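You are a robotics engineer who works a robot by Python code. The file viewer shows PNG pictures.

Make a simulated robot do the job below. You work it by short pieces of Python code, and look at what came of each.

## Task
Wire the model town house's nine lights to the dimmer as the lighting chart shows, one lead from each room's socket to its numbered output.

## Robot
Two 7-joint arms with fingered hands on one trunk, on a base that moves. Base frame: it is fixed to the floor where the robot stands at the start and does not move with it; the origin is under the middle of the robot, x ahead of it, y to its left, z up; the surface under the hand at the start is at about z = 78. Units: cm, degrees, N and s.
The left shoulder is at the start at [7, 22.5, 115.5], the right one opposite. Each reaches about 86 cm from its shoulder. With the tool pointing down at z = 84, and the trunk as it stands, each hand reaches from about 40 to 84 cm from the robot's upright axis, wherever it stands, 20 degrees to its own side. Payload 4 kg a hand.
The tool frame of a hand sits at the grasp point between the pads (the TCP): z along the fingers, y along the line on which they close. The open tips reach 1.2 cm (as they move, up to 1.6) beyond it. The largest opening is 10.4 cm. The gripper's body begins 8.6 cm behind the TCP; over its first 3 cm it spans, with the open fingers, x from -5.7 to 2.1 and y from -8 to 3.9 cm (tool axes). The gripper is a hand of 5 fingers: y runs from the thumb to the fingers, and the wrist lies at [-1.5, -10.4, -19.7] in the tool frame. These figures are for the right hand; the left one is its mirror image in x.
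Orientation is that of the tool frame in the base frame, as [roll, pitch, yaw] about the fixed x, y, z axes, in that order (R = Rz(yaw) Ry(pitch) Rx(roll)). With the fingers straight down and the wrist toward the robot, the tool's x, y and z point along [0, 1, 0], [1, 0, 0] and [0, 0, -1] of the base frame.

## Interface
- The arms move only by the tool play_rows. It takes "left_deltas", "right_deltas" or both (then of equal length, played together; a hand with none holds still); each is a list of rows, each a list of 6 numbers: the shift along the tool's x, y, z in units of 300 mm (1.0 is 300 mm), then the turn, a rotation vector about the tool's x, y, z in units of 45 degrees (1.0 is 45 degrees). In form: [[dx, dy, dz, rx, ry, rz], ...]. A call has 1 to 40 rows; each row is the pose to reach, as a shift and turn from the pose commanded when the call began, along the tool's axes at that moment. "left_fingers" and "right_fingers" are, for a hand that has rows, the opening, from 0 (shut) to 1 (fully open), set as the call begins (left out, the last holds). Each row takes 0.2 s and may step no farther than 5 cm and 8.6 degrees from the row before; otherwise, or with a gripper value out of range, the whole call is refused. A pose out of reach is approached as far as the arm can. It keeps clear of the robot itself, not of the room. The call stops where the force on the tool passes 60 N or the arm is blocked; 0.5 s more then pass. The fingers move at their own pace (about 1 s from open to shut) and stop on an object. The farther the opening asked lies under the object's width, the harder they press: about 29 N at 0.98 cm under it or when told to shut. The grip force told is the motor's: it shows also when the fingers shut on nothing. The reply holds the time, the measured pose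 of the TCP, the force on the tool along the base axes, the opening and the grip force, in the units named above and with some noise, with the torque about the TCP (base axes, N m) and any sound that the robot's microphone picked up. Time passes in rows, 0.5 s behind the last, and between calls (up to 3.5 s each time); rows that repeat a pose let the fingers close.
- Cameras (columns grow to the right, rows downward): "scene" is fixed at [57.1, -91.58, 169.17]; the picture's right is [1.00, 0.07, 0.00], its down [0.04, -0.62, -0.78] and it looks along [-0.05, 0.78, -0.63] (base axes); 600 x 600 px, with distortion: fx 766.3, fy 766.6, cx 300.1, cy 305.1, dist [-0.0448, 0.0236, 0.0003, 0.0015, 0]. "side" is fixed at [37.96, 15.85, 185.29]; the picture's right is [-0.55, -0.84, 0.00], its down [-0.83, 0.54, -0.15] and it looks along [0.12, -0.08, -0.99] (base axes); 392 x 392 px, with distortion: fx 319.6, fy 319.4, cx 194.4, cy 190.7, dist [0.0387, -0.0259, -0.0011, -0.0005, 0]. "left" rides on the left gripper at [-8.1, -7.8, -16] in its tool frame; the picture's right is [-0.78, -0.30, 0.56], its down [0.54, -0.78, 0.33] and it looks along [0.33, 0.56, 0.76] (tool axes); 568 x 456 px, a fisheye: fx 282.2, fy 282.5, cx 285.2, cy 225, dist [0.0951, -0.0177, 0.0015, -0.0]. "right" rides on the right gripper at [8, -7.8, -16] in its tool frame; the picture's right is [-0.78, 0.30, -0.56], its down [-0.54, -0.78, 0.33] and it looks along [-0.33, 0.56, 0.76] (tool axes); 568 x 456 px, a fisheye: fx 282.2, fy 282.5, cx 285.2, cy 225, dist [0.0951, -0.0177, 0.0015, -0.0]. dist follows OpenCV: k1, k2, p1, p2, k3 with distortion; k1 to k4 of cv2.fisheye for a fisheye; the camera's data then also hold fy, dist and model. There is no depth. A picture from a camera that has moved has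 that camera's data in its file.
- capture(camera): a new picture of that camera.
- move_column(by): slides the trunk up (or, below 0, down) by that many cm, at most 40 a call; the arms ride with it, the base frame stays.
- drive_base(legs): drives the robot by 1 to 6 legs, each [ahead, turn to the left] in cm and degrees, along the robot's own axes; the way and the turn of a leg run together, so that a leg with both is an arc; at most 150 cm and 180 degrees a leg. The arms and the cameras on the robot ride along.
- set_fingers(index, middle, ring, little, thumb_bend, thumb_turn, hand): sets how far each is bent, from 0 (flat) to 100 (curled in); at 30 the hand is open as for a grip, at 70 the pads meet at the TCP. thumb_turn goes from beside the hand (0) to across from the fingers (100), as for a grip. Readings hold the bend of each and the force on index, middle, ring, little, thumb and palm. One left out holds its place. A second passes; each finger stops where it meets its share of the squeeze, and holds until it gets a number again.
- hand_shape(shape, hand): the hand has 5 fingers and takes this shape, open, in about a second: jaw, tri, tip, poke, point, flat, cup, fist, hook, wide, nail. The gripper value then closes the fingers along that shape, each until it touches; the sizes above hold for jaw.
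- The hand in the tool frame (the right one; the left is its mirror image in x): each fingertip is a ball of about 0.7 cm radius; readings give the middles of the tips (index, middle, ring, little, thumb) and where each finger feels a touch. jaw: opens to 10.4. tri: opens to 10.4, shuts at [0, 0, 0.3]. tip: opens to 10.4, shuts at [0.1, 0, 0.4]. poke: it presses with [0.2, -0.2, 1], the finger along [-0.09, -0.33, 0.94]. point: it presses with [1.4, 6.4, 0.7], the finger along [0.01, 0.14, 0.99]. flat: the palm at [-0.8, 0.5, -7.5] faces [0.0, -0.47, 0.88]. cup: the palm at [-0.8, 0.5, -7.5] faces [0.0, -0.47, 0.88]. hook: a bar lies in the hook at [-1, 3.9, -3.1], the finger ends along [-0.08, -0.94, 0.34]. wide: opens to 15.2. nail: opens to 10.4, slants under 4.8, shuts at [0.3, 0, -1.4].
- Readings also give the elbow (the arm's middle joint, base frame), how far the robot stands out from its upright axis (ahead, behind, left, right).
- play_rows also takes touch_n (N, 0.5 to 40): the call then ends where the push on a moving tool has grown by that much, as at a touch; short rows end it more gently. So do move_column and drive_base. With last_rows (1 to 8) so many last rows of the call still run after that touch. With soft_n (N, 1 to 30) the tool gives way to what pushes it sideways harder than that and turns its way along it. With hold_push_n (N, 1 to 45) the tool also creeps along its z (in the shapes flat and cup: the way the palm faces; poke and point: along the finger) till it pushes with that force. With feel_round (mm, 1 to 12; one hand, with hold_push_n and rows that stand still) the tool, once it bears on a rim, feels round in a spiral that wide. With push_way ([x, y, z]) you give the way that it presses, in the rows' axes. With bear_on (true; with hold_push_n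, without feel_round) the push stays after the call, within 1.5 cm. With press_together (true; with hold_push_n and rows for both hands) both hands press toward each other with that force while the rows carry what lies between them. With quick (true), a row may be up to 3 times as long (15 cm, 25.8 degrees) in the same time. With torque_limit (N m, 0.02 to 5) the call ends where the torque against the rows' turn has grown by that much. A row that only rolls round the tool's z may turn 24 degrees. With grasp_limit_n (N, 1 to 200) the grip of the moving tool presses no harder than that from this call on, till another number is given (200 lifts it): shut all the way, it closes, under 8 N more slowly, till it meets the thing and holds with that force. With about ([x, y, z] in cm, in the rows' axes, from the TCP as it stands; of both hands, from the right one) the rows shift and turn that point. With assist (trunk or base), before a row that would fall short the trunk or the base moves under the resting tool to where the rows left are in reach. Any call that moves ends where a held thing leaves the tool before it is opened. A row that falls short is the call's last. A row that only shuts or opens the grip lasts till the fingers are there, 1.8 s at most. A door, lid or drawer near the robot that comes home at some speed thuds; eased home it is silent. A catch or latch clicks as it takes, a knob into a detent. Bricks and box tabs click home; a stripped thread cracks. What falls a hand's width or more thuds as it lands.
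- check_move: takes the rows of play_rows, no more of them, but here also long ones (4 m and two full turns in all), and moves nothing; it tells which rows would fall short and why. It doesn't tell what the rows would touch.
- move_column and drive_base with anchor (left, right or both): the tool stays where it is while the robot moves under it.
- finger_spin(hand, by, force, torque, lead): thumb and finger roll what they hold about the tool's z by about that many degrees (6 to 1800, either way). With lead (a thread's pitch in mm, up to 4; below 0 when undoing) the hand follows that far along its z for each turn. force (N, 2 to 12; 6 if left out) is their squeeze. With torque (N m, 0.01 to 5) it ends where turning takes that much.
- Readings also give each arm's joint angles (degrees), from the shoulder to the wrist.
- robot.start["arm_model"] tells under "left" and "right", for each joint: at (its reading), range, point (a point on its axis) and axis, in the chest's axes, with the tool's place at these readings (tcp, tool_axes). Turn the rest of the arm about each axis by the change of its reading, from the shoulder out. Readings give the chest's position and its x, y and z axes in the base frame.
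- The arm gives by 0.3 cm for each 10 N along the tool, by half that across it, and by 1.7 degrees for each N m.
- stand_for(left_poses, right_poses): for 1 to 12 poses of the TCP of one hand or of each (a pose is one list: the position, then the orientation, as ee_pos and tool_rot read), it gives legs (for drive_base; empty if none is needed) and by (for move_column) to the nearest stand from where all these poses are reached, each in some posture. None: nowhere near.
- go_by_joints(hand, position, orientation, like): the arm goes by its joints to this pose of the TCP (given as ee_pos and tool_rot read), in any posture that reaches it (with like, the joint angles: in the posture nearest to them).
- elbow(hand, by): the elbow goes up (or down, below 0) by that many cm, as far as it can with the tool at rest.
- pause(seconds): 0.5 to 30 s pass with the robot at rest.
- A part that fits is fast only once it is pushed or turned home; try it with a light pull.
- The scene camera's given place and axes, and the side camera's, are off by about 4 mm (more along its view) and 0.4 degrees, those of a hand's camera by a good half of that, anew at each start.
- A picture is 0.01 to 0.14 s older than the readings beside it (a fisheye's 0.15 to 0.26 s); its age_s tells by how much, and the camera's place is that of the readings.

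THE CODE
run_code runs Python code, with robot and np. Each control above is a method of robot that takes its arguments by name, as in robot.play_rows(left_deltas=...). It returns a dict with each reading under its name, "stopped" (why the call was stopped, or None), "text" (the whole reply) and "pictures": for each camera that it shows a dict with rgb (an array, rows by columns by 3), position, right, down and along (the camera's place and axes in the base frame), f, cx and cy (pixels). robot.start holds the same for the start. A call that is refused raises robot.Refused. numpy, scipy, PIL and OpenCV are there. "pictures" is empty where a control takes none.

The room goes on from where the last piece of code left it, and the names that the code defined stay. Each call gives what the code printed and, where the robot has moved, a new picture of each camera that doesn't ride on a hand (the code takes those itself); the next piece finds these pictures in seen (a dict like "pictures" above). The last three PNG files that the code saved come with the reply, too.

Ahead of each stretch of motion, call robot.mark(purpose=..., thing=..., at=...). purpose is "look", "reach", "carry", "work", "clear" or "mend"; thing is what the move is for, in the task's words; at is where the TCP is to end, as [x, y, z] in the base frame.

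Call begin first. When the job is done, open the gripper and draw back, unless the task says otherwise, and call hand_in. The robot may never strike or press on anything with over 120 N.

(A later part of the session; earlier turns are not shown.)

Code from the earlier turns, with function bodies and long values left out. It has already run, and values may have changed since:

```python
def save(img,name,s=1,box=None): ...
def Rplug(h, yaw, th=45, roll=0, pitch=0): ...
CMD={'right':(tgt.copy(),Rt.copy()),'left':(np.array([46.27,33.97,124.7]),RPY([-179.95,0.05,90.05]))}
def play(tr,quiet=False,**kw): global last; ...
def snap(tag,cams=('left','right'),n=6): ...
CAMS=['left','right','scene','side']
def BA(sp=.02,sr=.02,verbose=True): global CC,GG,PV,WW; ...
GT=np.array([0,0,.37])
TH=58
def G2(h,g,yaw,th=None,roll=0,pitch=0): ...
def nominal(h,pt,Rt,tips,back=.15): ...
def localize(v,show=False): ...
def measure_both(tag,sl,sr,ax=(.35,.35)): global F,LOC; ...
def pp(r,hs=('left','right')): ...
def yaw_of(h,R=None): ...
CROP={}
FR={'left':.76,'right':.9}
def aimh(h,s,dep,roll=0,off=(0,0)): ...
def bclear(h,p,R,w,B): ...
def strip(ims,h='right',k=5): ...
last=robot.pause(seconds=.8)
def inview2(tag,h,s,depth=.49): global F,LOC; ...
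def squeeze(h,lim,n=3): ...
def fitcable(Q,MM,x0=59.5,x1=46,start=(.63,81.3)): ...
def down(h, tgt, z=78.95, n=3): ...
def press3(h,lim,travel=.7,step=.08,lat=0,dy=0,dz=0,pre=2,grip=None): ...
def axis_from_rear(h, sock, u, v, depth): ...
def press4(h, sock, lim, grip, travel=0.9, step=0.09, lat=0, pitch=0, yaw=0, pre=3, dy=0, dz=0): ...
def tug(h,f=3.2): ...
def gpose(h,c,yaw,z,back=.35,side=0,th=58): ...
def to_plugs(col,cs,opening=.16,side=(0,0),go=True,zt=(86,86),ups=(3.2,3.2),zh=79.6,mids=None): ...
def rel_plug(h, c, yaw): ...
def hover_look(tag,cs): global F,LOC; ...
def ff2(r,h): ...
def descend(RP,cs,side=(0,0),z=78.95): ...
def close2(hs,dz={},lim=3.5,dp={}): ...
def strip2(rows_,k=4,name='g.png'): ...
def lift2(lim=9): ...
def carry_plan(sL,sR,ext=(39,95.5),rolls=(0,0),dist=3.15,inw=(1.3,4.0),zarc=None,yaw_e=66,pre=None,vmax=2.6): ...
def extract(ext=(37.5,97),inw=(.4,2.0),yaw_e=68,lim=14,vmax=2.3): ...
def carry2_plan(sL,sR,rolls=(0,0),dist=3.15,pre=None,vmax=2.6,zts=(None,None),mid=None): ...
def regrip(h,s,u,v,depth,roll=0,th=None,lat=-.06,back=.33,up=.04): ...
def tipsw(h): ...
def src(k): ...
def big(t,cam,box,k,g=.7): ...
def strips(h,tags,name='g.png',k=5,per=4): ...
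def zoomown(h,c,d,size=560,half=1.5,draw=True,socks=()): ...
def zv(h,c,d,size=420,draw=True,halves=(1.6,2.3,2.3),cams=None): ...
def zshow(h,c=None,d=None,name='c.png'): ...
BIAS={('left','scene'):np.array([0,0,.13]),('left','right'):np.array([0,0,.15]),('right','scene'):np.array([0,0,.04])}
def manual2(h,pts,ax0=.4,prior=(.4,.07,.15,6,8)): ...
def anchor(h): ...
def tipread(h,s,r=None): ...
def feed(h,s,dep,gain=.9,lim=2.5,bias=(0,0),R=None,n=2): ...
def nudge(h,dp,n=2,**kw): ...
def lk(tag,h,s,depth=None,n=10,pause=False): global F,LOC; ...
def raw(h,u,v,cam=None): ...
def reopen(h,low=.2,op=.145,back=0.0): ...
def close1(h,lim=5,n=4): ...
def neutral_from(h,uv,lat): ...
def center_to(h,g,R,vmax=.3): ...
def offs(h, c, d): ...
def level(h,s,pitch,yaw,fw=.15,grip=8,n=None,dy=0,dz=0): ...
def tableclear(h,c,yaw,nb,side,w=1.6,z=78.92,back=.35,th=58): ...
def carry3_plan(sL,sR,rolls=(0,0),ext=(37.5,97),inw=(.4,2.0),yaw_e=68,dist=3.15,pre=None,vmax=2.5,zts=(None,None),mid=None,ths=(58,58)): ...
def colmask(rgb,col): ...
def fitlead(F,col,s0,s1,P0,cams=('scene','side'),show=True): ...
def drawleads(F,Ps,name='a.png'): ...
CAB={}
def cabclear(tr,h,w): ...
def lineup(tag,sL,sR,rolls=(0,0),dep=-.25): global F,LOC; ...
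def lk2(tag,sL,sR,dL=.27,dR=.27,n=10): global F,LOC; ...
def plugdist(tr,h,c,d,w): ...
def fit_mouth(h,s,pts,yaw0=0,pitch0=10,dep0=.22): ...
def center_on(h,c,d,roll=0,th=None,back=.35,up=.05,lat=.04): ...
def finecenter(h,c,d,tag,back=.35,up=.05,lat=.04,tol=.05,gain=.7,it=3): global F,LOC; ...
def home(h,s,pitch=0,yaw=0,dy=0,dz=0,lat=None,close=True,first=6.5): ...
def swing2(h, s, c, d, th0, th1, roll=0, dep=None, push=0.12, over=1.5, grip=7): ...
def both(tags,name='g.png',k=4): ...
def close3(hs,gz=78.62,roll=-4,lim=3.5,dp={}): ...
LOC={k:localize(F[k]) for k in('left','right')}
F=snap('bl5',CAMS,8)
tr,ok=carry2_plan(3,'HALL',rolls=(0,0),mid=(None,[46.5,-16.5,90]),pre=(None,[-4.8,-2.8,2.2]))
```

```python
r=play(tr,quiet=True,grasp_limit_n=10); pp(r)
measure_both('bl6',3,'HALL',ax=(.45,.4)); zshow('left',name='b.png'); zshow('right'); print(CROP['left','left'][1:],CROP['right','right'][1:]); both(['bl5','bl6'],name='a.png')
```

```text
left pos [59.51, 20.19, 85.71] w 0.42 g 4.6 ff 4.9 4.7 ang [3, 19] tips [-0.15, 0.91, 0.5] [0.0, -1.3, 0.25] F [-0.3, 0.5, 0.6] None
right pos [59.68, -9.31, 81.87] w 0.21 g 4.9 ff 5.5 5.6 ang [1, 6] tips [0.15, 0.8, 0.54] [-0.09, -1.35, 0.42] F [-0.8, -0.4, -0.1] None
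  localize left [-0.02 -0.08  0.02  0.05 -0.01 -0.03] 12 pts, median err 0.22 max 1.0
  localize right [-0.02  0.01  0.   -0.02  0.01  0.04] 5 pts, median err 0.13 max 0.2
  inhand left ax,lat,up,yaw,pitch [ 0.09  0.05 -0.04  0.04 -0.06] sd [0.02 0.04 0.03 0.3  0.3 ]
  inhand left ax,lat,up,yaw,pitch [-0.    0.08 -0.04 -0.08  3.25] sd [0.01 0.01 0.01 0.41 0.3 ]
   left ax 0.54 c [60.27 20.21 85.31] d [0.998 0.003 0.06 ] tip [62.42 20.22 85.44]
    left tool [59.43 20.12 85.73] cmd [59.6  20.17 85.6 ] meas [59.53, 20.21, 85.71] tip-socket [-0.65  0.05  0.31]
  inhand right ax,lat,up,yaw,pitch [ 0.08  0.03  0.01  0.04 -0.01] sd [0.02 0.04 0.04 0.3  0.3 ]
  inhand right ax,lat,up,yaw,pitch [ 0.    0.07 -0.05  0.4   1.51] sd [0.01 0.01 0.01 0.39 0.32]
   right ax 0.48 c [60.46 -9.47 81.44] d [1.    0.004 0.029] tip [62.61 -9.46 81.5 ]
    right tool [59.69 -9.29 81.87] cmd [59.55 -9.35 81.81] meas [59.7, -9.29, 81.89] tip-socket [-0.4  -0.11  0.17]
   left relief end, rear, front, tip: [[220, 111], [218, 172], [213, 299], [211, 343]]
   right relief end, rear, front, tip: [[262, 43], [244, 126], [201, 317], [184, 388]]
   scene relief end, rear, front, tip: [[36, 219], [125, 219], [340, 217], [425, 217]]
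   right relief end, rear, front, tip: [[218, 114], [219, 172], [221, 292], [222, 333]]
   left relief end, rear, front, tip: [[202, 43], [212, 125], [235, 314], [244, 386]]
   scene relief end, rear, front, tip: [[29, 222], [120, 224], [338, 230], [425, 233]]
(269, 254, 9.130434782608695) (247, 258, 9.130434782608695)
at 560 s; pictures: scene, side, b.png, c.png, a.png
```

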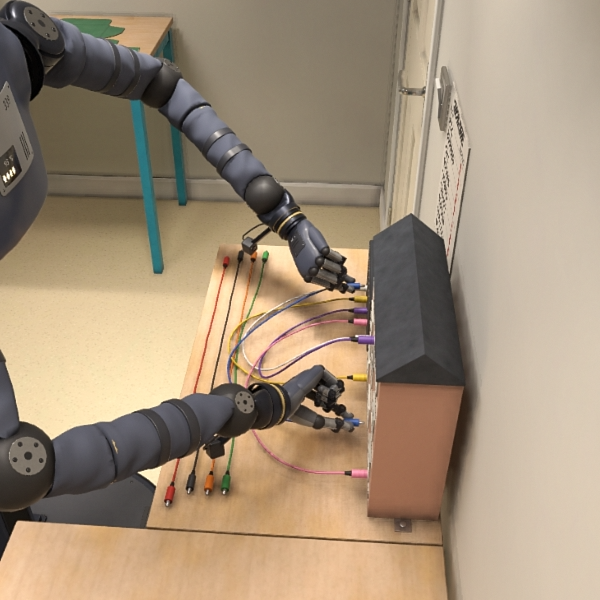

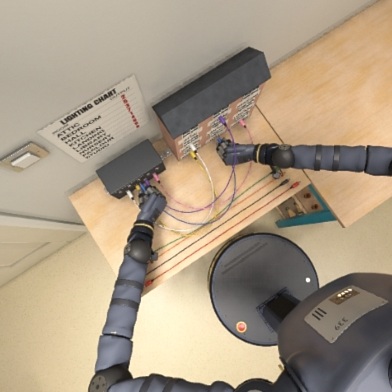

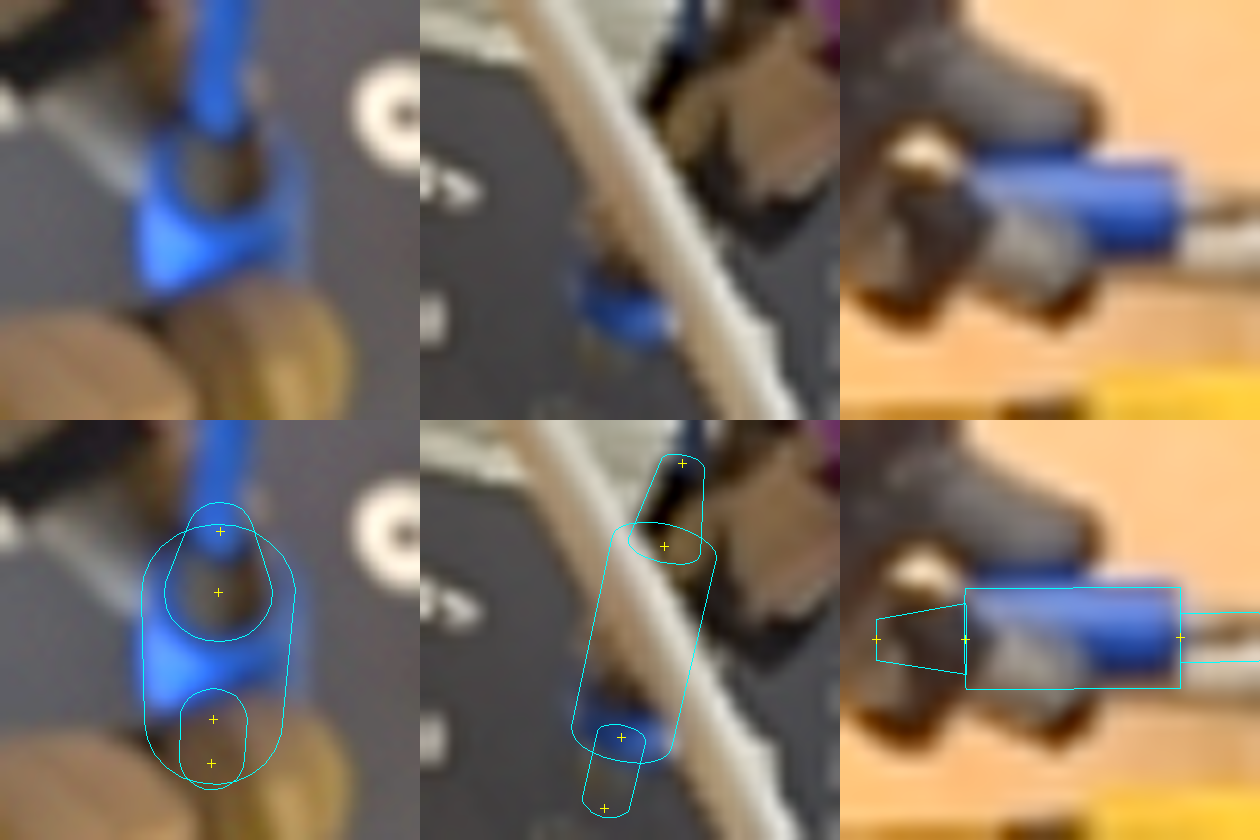

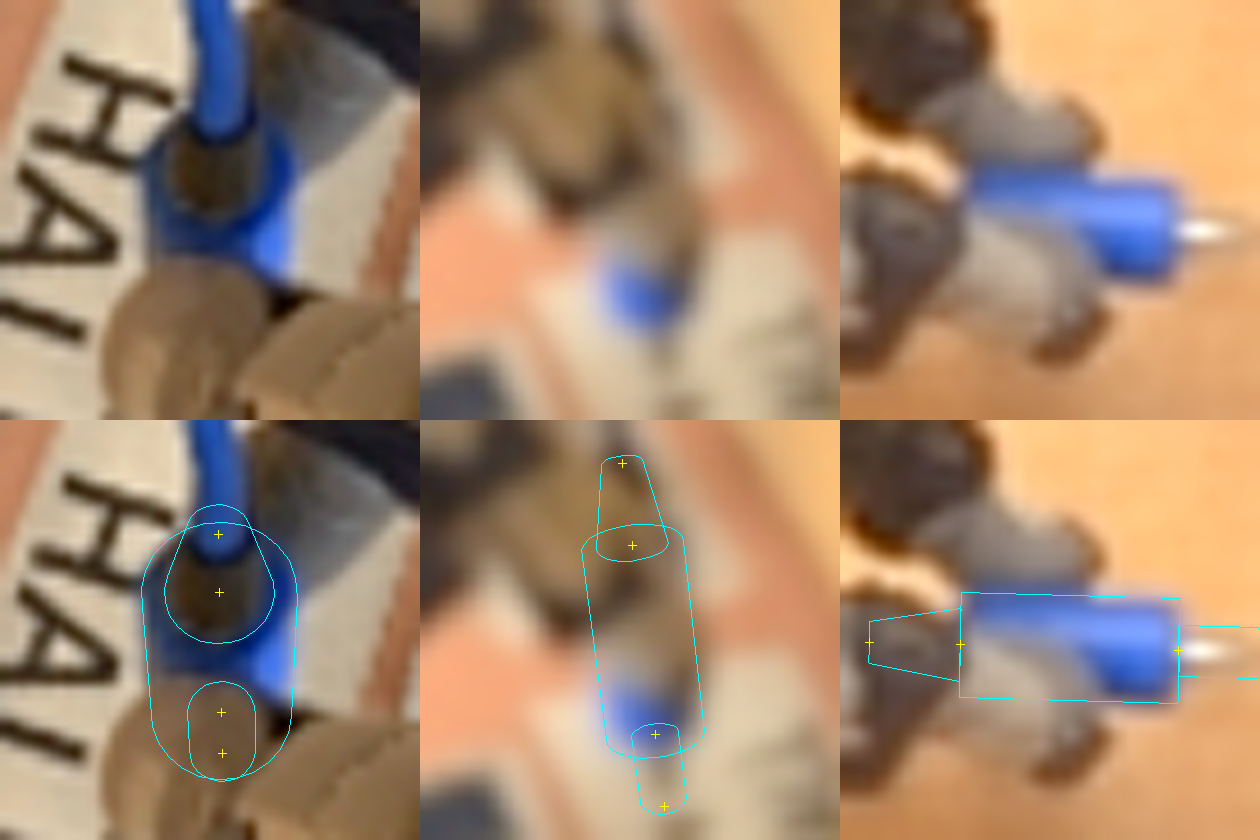

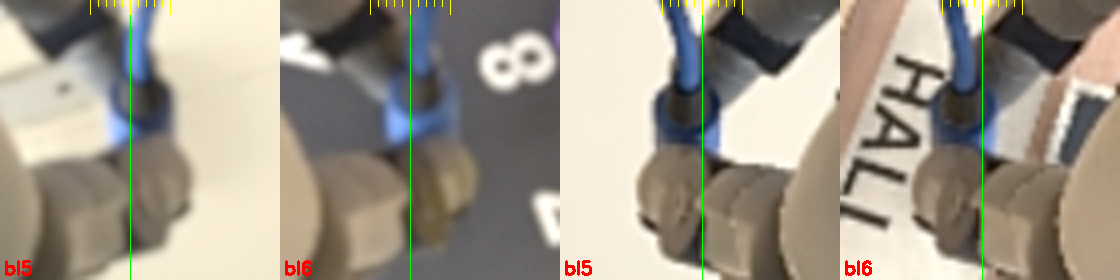

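```python
PR=(.4,.1,.2,6,8)
manual2('left',[('left',-1.2,223,174,3),('left',-2.2,219,117,10),('right',1.2,203,315,8),('right',2.15,181,378,12),('scene',1.2,338,208,5),('scene',2.15,420,208,7)],.5,prior=PR)
manual2('right',[('right',-1.2,217,178,3),('right',-2.2,218,118,10),('left',1.2,228,304,10),('left',2.15,240,375,14),('scene',1.2,337,231,5),('scene',2.15,418,231,7)],.45,prior=PR)
robot.mark(purpose='carry',thing='the blue lead: pins to output 3 and the hall socket',at=list(aimh('right','HALL',-.25)[0]))
lineup('bl7',3,'HALL',(0,0))
```

```text
left x [-1.15  0.21  0.12 31.6   7.98] sd [0.04 0.04 0.03 1.98 1.42] res [ -0.8  -1.1   3.7   5.6   7.3  -8.    5.6  -3.3 -23.4   3.1  42.2   5.   -2.9   2.1   0.6   5.3   1. ] 
   c [59.08 20.09 85.47] yaw,pitch [-28.8   7.1] tip [60.95 19.06 85.73]
right x [-0.02 -0.   -0.02  0.05  2.12] sd [0.04 0.04 0.03 1.57 1.44] res [ 0.1  0.  -0.3  0.   0.2  0.4 -0.2  0.3 -0.6 -0.   0.4  0.3 -0.  -0.  -0.1  0.   0.3] 
   c [60.42 -9.55 81.46] yaw,pitch [-0.1  2.3] tip [62.57 -9.55 81.55]
left tip [-0.41 -0.13 -0.16] tool [60.82 20.29 85.17] cmd [60.98 20.41 85.34] reading [60.69, 20.31, 85.25] (9.9, 11.7)
   left relief end, rear, front, tip: [[280, 218], [246, 216], [179, 212], [156, 210]]
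   right relief end, rear, front, tip: [[270, 44], [250, 128], [204, 320], [187, 393]]
   scene relief end, rear, front, tip: [[23, 208], [112, 213], [326, 224], [411, 228]]
right tip [-0.34  0.02 -0.  ] tool [59.81 -9.1  81.77] cmd [59.9  -9.09 81.77] reading [59.73, -9.01, 81.77] (5.7, 5.7)
   right relief end, rear, front, tip: [[215, 109], [217, 169], [222, 291], [224, 333]]
   scene relief end, rear, front, tip: [[20, 217], [111, 221], [329, 231], [415, 235]]
at 564 s; pictures: scene, side, b.png, c.png
```

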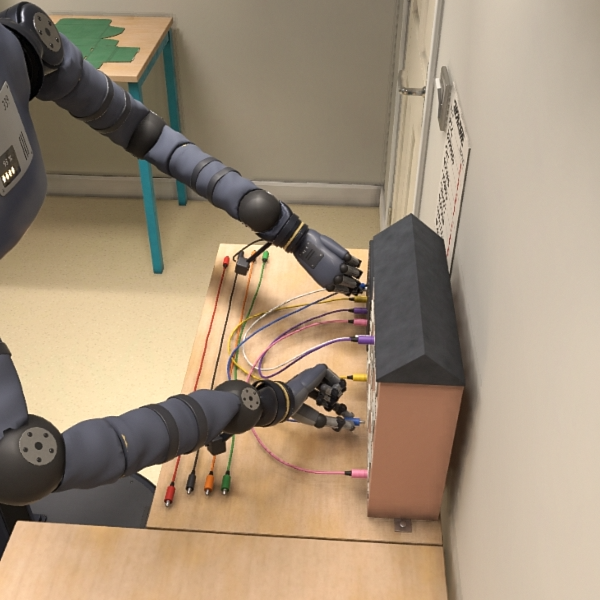

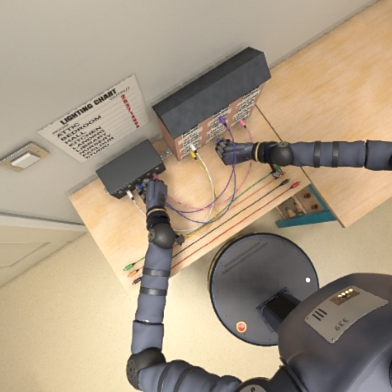

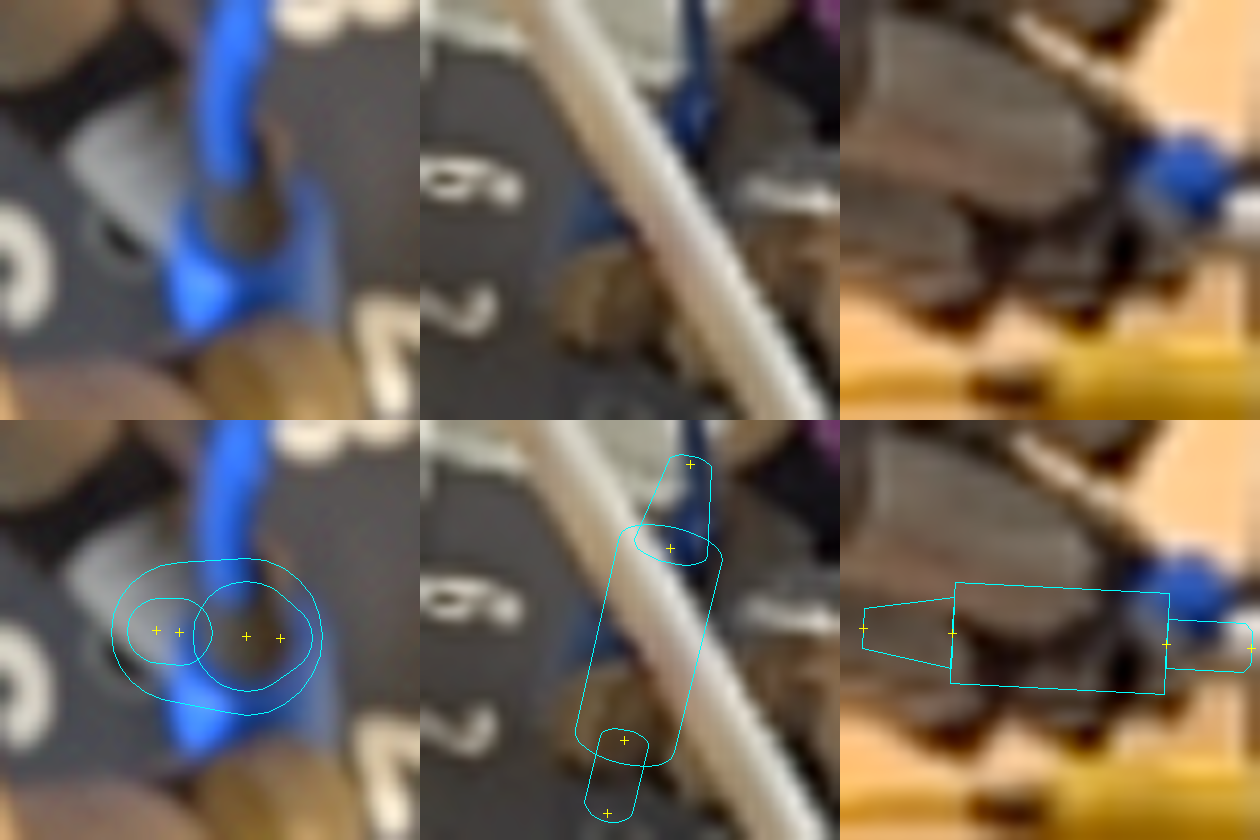

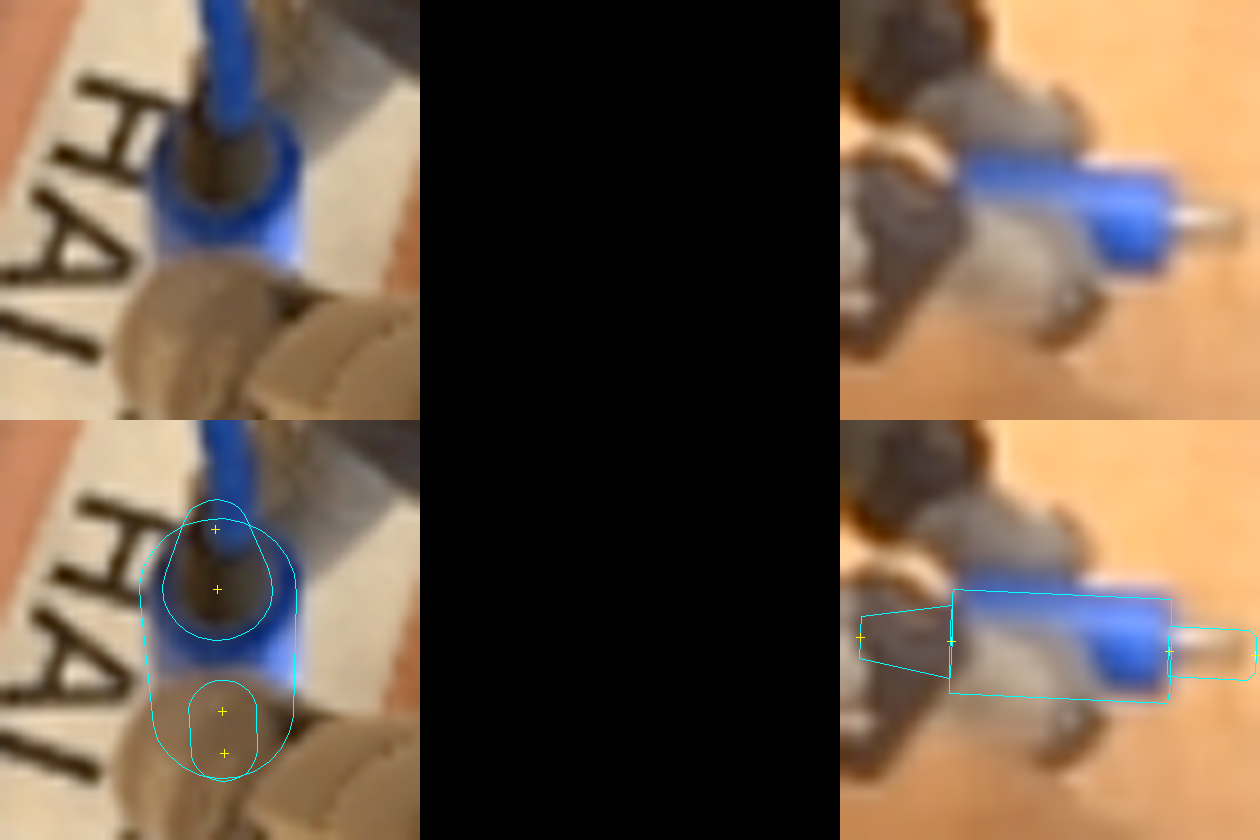

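```python
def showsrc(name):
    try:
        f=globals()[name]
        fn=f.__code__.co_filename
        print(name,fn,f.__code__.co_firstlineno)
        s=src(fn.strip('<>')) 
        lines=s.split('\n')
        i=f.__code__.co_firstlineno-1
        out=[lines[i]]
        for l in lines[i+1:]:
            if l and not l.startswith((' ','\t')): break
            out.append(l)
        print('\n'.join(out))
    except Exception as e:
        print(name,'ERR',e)
for n in ['G2','gat','gpose','gnow','plan','play','measure_both','zshow','manual2','lineup','aimh','heldnow','tipnow','start3','nudge','lk']:
    showsrc(n)
```

```text
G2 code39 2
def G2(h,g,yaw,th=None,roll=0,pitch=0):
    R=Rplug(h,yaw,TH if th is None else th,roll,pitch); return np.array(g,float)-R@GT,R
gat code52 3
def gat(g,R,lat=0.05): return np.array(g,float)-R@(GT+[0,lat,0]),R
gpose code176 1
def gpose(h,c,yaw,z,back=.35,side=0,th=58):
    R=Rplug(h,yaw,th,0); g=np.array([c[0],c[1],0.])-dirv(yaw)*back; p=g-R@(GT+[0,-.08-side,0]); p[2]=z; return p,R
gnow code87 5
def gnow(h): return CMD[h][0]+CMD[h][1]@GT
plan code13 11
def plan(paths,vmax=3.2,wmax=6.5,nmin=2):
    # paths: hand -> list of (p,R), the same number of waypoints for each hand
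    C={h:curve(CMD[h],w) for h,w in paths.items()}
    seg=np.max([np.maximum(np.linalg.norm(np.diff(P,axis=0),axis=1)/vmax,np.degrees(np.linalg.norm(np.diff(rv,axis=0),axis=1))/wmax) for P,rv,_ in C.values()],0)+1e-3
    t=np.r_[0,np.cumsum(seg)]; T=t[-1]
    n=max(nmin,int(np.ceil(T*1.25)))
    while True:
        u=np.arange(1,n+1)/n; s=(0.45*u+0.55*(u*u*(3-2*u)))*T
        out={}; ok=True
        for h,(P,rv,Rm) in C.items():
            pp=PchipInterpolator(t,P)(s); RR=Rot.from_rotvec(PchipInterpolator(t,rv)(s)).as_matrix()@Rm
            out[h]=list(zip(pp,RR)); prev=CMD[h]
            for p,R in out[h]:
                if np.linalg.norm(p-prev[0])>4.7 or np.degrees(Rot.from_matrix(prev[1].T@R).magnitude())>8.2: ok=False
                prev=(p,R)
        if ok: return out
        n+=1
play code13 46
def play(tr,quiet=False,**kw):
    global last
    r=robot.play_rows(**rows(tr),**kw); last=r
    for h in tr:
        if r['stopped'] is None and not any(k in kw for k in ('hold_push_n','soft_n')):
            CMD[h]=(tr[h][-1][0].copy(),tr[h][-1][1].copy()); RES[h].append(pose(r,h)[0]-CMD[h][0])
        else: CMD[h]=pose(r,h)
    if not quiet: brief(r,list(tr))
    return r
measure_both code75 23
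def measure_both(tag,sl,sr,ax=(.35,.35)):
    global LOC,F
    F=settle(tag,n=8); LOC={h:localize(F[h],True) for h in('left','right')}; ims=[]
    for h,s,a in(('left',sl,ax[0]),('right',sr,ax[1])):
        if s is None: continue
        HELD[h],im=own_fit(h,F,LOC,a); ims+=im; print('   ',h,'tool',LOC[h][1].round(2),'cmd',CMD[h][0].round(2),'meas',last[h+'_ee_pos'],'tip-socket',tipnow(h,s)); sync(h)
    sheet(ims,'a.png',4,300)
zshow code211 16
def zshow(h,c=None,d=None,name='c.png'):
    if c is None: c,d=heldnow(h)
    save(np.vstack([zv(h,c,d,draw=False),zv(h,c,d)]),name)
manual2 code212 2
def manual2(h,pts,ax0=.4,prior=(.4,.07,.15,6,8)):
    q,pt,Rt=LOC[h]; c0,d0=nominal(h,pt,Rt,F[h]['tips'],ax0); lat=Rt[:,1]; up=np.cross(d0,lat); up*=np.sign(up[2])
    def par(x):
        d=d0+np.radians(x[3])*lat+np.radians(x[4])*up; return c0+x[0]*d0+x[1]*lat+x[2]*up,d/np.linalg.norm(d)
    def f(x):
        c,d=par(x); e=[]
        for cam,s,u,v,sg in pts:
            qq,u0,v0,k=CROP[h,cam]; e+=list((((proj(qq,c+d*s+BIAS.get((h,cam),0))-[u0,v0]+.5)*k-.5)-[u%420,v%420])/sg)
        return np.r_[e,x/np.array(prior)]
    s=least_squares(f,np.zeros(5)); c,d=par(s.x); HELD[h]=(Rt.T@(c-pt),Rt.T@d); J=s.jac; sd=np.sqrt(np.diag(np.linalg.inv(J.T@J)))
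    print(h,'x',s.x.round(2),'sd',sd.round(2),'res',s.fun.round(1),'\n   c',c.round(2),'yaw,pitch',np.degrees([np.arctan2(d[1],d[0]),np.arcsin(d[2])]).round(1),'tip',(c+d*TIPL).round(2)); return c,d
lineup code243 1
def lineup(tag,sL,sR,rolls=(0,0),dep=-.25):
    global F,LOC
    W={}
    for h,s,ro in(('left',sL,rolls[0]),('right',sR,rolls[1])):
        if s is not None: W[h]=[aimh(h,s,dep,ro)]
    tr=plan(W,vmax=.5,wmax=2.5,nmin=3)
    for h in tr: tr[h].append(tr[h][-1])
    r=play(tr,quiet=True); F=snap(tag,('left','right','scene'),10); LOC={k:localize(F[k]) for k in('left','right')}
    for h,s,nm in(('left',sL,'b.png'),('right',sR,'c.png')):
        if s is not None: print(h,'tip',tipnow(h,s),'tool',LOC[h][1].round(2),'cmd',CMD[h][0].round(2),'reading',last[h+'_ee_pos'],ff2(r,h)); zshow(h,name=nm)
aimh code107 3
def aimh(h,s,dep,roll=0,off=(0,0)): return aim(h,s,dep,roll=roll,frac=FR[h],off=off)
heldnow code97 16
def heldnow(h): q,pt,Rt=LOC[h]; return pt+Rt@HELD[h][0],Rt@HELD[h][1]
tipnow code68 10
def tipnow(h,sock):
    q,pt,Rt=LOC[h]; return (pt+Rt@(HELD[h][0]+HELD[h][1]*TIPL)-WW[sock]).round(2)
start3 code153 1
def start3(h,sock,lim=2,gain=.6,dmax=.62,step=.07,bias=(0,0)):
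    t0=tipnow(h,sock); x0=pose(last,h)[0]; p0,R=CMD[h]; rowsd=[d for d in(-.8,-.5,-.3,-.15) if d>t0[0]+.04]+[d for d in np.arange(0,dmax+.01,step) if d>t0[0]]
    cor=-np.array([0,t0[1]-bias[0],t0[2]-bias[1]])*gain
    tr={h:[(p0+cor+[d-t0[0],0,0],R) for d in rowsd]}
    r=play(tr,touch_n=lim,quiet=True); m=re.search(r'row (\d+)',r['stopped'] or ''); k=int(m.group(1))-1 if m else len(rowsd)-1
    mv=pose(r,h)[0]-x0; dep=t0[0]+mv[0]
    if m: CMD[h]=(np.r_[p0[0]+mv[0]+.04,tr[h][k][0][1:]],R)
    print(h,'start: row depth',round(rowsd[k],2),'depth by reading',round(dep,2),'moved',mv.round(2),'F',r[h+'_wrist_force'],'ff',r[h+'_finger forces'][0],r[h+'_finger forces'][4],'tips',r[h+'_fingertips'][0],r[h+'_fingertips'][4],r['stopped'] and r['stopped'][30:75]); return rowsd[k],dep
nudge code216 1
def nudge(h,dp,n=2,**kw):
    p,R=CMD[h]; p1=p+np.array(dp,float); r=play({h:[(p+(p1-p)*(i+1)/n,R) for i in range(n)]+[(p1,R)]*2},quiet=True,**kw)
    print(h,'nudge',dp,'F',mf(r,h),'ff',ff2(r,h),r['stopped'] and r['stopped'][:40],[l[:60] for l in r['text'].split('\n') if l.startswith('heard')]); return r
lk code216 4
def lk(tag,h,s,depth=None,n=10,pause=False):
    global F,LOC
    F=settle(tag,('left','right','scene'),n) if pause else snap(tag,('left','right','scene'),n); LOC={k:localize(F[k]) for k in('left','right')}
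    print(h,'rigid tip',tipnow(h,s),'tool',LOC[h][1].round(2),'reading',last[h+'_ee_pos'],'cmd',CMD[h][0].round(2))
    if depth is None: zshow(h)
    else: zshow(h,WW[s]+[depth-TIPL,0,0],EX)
at 564 s; pictures: none, as the robot has not moved
```

```python
for n in ['Rplug','aim','zv','nominal','own_fit','sync','settle','snap','localize','reopen','fit_mouth','center_on','finecenter','offs','close1','level','swing2','home','tug','press3','press4','to_plugs','hover_look','descend','close3','lift2','extract','carry2_plan','cabclear','table_plug','raw','manual_free','ff2','mf']:
    showsrc(n)
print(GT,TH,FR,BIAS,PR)
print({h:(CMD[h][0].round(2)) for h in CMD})
```

```text
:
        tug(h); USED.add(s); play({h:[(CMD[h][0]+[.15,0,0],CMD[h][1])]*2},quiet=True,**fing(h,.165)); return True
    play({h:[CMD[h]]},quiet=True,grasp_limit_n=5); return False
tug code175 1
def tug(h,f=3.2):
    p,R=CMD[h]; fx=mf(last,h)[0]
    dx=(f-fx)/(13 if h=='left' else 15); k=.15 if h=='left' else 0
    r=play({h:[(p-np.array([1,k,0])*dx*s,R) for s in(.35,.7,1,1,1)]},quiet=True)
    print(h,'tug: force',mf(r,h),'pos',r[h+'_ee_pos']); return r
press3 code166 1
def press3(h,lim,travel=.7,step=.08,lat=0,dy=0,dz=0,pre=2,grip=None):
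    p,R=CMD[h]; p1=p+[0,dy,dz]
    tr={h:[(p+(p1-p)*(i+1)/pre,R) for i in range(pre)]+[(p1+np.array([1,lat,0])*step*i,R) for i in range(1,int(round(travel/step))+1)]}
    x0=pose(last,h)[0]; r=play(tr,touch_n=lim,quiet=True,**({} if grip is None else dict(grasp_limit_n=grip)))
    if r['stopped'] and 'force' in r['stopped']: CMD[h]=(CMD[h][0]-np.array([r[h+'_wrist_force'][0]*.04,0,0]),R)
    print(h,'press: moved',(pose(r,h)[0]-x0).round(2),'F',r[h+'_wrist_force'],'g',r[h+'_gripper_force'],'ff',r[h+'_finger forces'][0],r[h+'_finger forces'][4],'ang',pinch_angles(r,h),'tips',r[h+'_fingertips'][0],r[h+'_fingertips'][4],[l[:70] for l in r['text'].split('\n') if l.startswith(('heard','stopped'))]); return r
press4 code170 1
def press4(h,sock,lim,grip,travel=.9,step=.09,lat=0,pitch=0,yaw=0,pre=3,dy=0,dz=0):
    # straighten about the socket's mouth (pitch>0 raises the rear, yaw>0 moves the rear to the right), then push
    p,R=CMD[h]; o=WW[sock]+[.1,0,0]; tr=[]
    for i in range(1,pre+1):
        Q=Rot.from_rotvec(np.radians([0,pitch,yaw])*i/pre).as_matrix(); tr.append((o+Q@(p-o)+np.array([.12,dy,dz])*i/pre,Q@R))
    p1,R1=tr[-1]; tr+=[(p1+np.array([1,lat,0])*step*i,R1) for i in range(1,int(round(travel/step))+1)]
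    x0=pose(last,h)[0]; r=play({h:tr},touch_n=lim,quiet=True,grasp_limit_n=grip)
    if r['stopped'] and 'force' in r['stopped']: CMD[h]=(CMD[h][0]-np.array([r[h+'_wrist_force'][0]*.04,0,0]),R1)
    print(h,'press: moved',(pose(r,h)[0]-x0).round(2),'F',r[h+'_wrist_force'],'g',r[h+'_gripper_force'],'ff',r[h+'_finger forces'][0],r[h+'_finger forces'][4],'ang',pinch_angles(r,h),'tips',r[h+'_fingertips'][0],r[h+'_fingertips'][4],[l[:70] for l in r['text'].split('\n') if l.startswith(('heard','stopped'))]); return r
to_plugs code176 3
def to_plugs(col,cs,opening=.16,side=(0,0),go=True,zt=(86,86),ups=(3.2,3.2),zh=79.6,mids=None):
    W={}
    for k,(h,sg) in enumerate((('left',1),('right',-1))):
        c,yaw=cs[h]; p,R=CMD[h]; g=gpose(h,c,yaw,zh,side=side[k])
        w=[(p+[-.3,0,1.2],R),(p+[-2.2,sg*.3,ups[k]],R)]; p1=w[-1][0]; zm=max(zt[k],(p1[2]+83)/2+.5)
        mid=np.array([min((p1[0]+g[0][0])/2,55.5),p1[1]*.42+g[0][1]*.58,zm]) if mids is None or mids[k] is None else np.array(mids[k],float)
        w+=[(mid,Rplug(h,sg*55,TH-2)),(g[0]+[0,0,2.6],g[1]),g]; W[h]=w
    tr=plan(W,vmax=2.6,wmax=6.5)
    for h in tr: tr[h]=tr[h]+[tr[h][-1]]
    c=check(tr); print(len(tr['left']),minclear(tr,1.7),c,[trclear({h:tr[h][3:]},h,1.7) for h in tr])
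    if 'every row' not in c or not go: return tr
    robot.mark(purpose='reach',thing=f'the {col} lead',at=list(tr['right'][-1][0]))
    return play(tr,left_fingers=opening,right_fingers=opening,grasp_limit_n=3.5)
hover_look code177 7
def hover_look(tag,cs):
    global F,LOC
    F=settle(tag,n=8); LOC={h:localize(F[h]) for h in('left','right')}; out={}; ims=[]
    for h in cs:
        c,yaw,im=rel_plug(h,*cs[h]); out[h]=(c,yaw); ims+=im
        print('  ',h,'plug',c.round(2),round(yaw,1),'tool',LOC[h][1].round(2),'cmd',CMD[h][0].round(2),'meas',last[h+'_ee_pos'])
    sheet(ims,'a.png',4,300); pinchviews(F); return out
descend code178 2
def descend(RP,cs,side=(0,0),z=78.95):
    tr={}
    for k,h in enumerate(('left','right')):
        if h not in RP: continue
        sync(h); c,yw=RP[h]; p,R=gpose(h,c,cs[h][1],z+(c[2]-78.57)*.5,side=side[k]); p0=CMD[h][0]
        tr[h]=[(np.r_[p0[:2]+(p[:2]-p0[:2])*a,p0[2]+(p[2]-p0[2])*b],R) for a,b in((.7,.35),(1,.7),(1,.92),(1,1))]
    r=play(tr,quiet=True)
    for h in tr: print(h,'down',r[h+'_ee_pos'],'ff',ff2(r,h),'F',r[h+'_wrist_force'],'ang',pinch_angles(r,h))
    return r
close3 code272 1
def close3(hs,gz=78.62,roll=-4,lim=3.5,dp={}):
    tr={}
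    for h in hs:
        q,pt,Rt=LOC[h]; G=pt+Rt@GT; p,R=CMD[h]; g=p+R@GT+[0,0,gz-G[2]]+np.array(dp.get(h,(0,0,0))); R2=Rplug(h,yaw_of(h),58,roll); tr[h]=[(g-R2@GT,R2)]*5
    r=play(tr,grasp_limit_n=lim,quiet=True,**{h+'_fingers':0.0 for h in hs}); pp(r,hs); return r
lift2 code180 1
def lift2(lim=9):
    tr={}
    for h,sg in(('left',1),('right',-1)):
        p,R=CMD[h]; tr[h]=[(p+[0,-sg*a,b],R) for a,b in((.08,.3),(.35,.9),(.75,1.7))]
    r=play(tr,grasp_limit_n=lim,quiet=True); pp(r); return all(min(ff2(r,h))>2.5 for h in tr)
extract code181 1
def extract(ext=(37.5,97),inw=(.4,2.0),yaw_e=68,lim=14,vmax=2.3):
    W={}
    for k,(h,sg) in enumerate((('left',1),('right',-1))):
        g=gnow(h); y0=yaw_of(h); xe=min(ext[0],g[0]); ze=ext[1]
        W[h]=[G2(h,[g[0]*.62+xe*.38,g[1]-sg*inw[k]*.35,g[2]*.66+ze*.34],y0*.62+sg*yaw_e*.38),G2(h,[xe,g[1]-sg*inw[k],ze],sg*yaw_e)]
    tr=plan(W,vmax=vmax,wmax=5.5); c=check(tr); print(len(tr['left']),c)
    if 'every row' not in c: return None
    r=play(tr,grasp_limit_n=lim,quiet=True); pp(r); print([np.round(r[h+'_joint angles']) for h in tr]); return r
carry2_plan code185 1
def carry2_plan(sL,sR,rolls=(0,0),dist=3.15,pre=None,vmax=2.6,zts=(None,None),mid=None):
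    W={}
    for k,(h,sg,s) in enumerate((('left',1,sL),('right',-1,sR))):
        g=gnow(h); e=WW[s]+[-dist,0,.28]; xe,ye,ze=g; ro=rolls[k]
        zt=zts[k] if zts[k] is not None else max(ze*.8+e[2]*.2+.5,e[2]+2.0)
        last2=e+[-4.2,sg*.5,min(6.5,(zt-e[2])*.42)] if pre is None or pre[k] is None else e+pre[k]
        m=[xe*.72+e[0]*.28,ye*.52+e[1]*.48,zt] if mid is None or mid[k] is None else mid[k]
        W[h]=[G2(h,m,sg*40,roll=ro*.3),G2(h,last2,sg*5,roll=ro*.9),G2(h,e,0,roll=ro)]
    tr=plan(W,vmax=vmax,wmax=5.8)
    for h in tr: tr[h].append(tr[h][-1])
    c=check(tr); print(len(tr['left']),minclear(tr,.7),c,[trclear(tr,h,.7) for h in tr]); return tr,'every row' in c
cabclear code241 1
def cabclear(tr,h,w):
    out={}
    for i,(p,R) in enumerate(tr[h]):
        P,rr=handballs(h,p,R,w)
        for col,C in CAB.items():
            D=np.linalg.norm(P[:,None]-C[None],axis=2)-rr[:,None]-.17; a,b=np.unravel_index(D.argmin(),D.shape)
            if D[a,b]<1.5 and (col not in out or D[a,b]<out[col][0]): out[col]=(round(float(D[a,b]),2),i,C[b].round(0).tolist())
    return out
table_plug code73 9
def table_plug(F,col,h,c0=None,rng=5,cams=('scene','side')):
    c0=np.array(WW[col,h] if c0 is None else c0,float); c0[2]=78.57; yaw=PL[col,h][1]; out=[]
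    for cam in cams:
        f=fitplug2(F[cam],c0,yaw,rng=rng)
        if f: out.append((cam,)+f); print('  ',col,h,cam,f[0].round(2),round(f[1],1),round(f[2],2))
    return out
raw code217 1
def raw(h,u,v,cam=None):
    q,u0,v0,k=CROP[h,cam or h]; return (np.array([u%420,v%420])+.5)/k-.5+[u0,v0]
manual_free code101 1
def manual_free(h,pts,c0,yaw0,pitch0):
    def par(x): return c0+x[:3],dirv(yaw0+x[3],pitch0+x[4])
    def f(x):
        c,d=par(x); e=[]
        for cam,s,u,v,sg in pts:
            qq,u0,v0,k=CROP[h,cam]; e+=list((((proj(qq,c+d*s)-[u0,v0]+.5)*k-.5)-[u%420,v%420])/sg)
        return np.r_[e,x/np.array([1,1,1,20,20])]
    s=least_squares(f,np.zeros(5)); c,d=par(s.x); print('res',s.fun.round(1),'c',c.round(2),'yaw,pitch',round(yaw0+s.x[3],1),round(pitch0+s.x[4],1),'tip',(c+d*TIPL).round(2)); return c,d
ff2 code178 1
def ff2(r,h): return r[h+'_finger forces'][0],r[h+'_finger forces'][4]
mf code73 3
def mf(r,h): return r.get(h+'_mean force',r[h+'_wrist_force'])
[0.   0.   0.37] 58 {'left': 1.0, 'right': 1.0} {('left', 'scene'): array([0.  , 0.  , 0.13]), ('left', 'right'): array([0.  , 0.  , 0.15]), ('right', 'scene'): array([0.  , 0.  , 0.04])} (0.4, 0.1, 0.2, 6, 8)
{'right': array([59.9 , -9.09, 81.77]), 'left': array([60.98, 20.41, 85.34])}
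at 564 s; pictures: none, as the robot has not moved
```

```python
for n in ['Rplug','aim','zv','nominal','own_fit','sync','settle','snap','localize','reopen','fit_mouth','center_on','finecenter','offs','close1','level','swing2','home']:
    showsrc(n)
```

```text
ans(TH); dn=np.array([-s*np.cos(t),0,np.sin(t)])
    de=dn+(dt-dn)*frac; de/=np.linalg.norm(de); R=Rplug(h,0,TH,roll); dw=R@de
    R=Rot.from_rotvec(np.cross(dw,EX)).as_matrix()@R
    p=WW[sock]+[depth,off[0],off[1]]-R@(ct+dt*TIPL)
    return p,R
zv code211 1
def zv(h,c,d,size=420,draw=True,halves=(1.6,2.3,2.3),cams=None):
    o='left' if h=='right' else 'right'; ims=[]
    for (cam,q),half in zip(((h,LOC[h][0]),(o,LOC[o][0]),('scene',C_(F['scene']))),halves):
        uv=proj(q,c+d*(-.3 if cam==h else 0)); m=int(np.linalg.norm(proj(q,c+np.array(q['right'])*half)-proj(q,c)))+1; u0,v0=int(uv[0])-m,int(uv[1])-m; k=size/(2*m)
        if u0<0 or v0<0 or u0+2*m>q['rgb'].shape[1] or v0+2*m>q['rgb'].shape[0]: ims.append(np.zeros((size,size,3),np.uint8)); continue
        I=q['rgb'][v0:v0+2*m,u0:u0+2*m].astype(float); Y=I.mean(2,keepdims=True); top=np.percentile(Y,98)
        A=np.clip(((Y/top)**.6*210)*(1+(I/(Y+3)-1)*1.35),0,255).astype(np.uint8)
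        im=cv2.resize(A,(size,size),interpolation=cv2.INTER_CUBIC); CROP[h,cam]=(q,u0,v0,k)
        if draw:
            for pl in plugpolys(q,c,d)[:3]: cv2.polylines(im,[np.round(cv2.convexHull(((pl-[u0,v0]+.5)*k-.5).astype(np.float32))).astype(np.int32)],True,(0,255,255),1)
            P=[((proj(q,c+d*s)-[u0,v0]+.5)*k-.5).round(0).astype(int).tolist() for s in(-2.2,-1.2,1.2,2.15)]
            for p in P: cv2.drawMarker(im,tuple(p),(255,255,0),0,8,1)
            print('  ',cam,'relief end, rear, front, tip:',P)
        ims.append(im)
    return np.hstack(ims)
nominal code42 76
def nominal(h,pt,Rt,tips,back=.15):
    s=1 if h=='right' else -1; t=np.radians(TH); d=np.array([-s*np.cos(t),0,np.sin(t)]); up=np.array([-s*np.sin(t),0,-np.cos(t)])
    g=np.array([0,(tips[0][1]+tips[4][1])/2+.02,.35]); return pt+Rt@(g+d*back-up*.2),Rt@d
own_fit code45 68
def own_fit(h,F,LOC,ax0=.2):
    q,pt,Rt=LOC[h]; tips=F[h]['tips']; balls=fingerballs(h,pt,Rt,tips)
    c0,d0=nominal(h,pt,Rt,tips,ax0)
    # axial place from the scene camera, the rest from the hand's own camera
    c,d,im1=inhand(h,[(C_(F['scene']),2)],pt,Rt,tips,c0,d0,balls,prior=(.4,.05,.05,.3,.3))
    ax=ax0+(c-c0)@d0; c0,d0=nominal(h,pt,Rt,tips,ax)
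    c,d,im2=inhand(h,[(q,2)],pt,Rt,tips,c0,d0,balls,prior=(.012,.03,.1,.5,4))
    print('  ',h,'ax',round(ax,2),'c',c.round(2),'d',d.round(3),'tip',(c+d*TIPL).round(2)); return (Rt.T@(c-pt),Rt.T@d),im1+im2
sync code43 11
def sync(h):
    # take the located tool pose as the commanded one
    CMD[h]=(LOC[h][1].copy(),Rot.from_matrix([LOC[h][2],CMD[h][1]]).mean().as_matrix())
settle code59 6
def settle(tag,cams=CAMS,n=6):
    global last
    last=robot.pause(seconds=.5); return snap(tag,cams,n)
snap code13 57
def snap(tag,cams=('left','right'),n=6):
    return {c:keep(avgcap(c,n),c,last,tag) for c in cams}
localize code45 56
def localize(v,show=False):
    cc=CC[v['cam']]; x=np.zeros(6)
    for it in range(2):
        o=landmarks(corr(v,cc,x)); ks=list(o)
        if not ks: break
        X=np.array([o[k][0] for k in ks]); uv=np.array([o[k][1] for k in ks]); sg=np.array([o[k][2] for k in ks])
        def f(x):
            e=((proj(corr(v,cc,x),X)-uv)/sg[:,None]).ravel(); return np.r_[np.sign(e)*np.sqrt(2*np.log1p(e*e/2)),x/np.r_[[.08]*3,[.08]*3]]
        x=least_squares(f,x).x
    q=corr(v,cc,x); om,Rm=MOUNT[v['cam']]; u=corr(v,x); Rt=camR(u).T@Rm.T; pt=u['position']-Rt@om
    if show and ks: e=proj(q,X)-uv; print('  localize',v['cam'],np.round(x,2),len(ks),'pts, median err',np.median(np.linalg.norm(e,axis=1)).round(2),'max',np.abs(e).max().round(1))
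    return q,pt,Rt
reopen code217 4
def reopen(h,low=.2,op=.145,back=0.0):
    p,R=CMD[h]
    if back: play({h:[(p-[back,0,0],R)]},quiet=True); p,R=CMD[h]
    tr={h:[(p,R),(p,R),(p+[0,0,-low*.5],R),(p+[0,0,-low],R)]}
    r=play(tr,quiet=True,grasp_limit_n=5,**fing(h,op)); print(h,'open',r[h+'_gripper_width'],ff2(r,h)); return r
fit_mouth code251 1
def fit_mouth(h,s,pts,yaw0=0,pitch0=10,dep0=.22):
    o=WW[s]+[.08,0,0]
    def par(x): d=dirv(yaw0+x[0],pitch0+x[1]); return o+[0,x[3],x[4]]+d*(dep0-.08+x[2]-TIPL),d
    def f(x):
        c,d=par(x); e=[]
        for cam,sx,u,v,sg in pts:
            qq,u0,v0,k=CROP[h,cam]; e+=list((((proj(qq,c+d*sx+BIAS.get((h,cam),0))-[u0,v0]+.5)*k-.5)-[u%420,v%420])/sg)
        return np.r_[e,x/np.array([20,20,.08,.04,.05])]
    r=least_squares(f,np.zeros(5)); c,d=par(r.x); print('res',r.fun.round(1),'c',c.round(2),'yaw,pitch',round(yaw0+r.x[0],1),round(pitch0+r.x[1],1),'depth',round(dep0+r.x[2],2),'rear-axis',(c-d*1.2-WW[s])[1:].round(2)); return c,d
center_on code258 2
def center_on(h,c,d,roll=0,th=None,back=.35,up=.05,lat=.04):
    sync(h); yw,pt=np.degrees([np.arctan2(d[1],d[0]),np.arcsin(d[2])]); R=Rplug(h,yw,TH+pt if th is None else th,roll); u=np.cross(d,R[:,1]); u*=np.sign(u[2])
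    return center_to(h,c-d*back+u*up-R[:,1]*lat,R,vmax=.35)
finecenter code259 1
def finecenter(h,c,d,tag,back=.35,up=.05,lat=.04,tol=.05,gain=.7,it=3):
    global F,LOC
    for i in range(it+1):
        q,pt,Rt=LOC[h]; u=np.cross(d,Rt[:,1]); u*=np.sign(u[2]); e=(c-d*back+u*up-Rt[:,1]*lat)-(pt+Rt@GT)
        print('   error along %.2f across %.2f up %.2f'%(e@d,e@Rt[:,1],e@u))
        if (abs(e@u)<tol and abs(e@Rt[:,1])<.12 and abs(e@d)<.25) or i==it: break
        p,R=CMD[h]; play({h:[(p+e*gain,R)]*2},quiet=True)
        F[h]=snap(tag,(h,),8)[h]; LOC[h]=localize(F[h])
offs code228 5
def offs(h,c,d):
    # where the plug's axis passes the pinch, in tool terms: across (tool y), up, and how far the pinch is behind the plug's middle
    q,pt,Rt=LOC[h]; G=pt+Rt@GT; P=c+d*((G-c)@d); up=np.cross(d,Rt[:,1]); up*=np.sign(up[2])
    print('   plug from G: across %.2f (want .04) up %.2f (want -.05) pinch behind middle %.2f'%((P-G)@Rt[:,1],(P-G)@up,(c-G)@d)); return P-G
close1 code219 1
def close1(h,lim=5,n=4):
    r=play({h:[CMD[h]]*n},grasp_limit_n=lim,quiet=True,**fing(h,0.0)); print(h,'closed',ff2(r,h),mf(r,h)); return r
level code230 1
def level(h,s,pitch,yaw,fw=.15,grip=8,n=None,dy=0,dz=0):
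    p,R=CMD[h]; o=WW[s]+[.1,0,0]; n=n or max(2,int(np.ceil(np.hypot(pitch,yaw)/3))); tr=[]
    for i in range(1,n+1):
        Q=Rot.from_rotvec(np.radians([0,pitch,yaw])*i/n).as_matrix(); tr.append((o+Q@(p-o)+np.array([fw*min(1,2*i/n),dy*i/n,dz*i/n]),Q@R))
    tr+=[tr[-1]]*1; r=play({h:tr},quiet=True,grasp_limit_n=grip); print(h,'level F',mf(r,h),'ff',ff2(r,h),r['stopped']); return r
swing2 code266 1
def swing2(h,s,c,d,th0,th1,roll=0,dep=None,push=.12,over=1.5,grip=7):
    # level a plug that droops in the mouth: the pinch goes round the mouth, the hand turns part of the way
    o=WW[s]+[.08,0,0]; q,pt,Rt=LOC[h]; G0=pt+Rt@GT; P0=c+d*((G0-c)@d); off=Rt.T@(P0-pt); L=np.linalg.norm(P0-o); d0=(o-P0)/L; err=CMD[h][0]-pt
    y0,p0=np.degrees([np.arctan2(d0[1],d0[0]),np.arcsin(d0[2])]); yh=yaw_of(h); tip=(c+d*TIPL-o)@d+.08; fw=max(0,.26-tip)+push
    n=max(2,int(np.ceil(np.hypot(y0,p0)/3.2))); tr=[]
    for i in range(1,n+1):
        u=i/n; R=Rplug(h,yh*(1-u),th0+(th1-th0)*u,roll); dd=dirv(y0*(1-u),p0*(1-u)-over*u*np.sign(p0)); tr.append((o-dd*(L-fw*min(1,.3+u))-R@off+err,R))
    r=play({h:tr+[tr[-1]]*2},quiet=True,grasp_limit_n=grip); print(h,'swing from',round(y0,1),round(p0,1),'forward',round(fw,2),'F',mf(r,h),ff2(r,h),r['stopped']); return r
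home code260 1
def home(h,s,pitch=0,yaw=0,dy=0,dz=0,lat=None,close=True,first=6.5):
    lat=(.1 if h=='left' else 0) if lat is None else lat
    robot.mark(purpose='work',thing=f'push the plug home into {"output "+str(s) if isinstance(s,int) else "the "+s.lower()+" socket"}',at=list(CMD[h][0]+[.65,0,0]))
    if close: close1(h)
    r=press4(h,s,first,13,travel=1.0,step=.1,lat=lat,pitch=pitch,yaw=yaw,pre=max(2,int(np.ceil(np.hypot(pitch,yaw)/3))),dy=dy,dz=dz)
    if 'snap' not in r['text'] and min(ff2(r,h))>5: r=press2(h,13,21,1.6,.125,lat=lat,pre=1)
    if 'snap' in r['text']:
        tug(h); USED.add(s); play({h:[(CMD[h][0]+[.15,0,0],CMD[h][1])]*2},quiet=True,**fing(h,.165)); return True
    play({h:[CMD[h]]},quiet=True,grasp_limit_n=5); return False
at 564 s; pictures: none, as the robot has not moved
```

```python
F=snap('bl_m0',('left','right','scene'),10); LOC={k:localize(F[k],True) for k in('left','right')}
print(LOC['left'][1].round(2), CMD['left'][0].round(2), last['left_ee_pos'], last['left_tool_rot'], ff2(last,'left'), last['left_wrist_force'])
q,pt,Rt=LOC['left']; c0,d0=nominal('left',pt,Rt,F['left']['tips'],.54); print(c0,d0)
zshow('left',c0,d0)
save(F['scene']['rgb'],'a.png')
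```

```text
localize left [ 0.05 -0.07  0.13  0.06  0.03 -0.05] 23 pts, median err 0.27 max 1.0
  localize right [-0.05  0.04  0.01 -0.03 -0.02  0.02] 5 pts, median err 0.09 max 0.1
[60.82 20.29 85.17] [60.98 20.41 85.34] [60.69, 20.31, 85.25] [-177.3, -51.4, 25.2] (9.9, 11.7) [-5.4, -0.4, 0.5]
[61.37492376 20.93814978 84.70314782] [ 0.88108734  0.45884186 -0.11467014]
   left relief end, rear, front, tip: [[207, 117], [213, 175], [224, 294], [228, 335]]
   right relief end, rear, front, tip: [[276, 103], [250, 157], [193, 277], [171, 322]]
   scene relief end, rear, front, tip: [[60, 255], [138, 242], [325, 211], [398, 198]]
at 564 s; pictures: c.png, a.png
```

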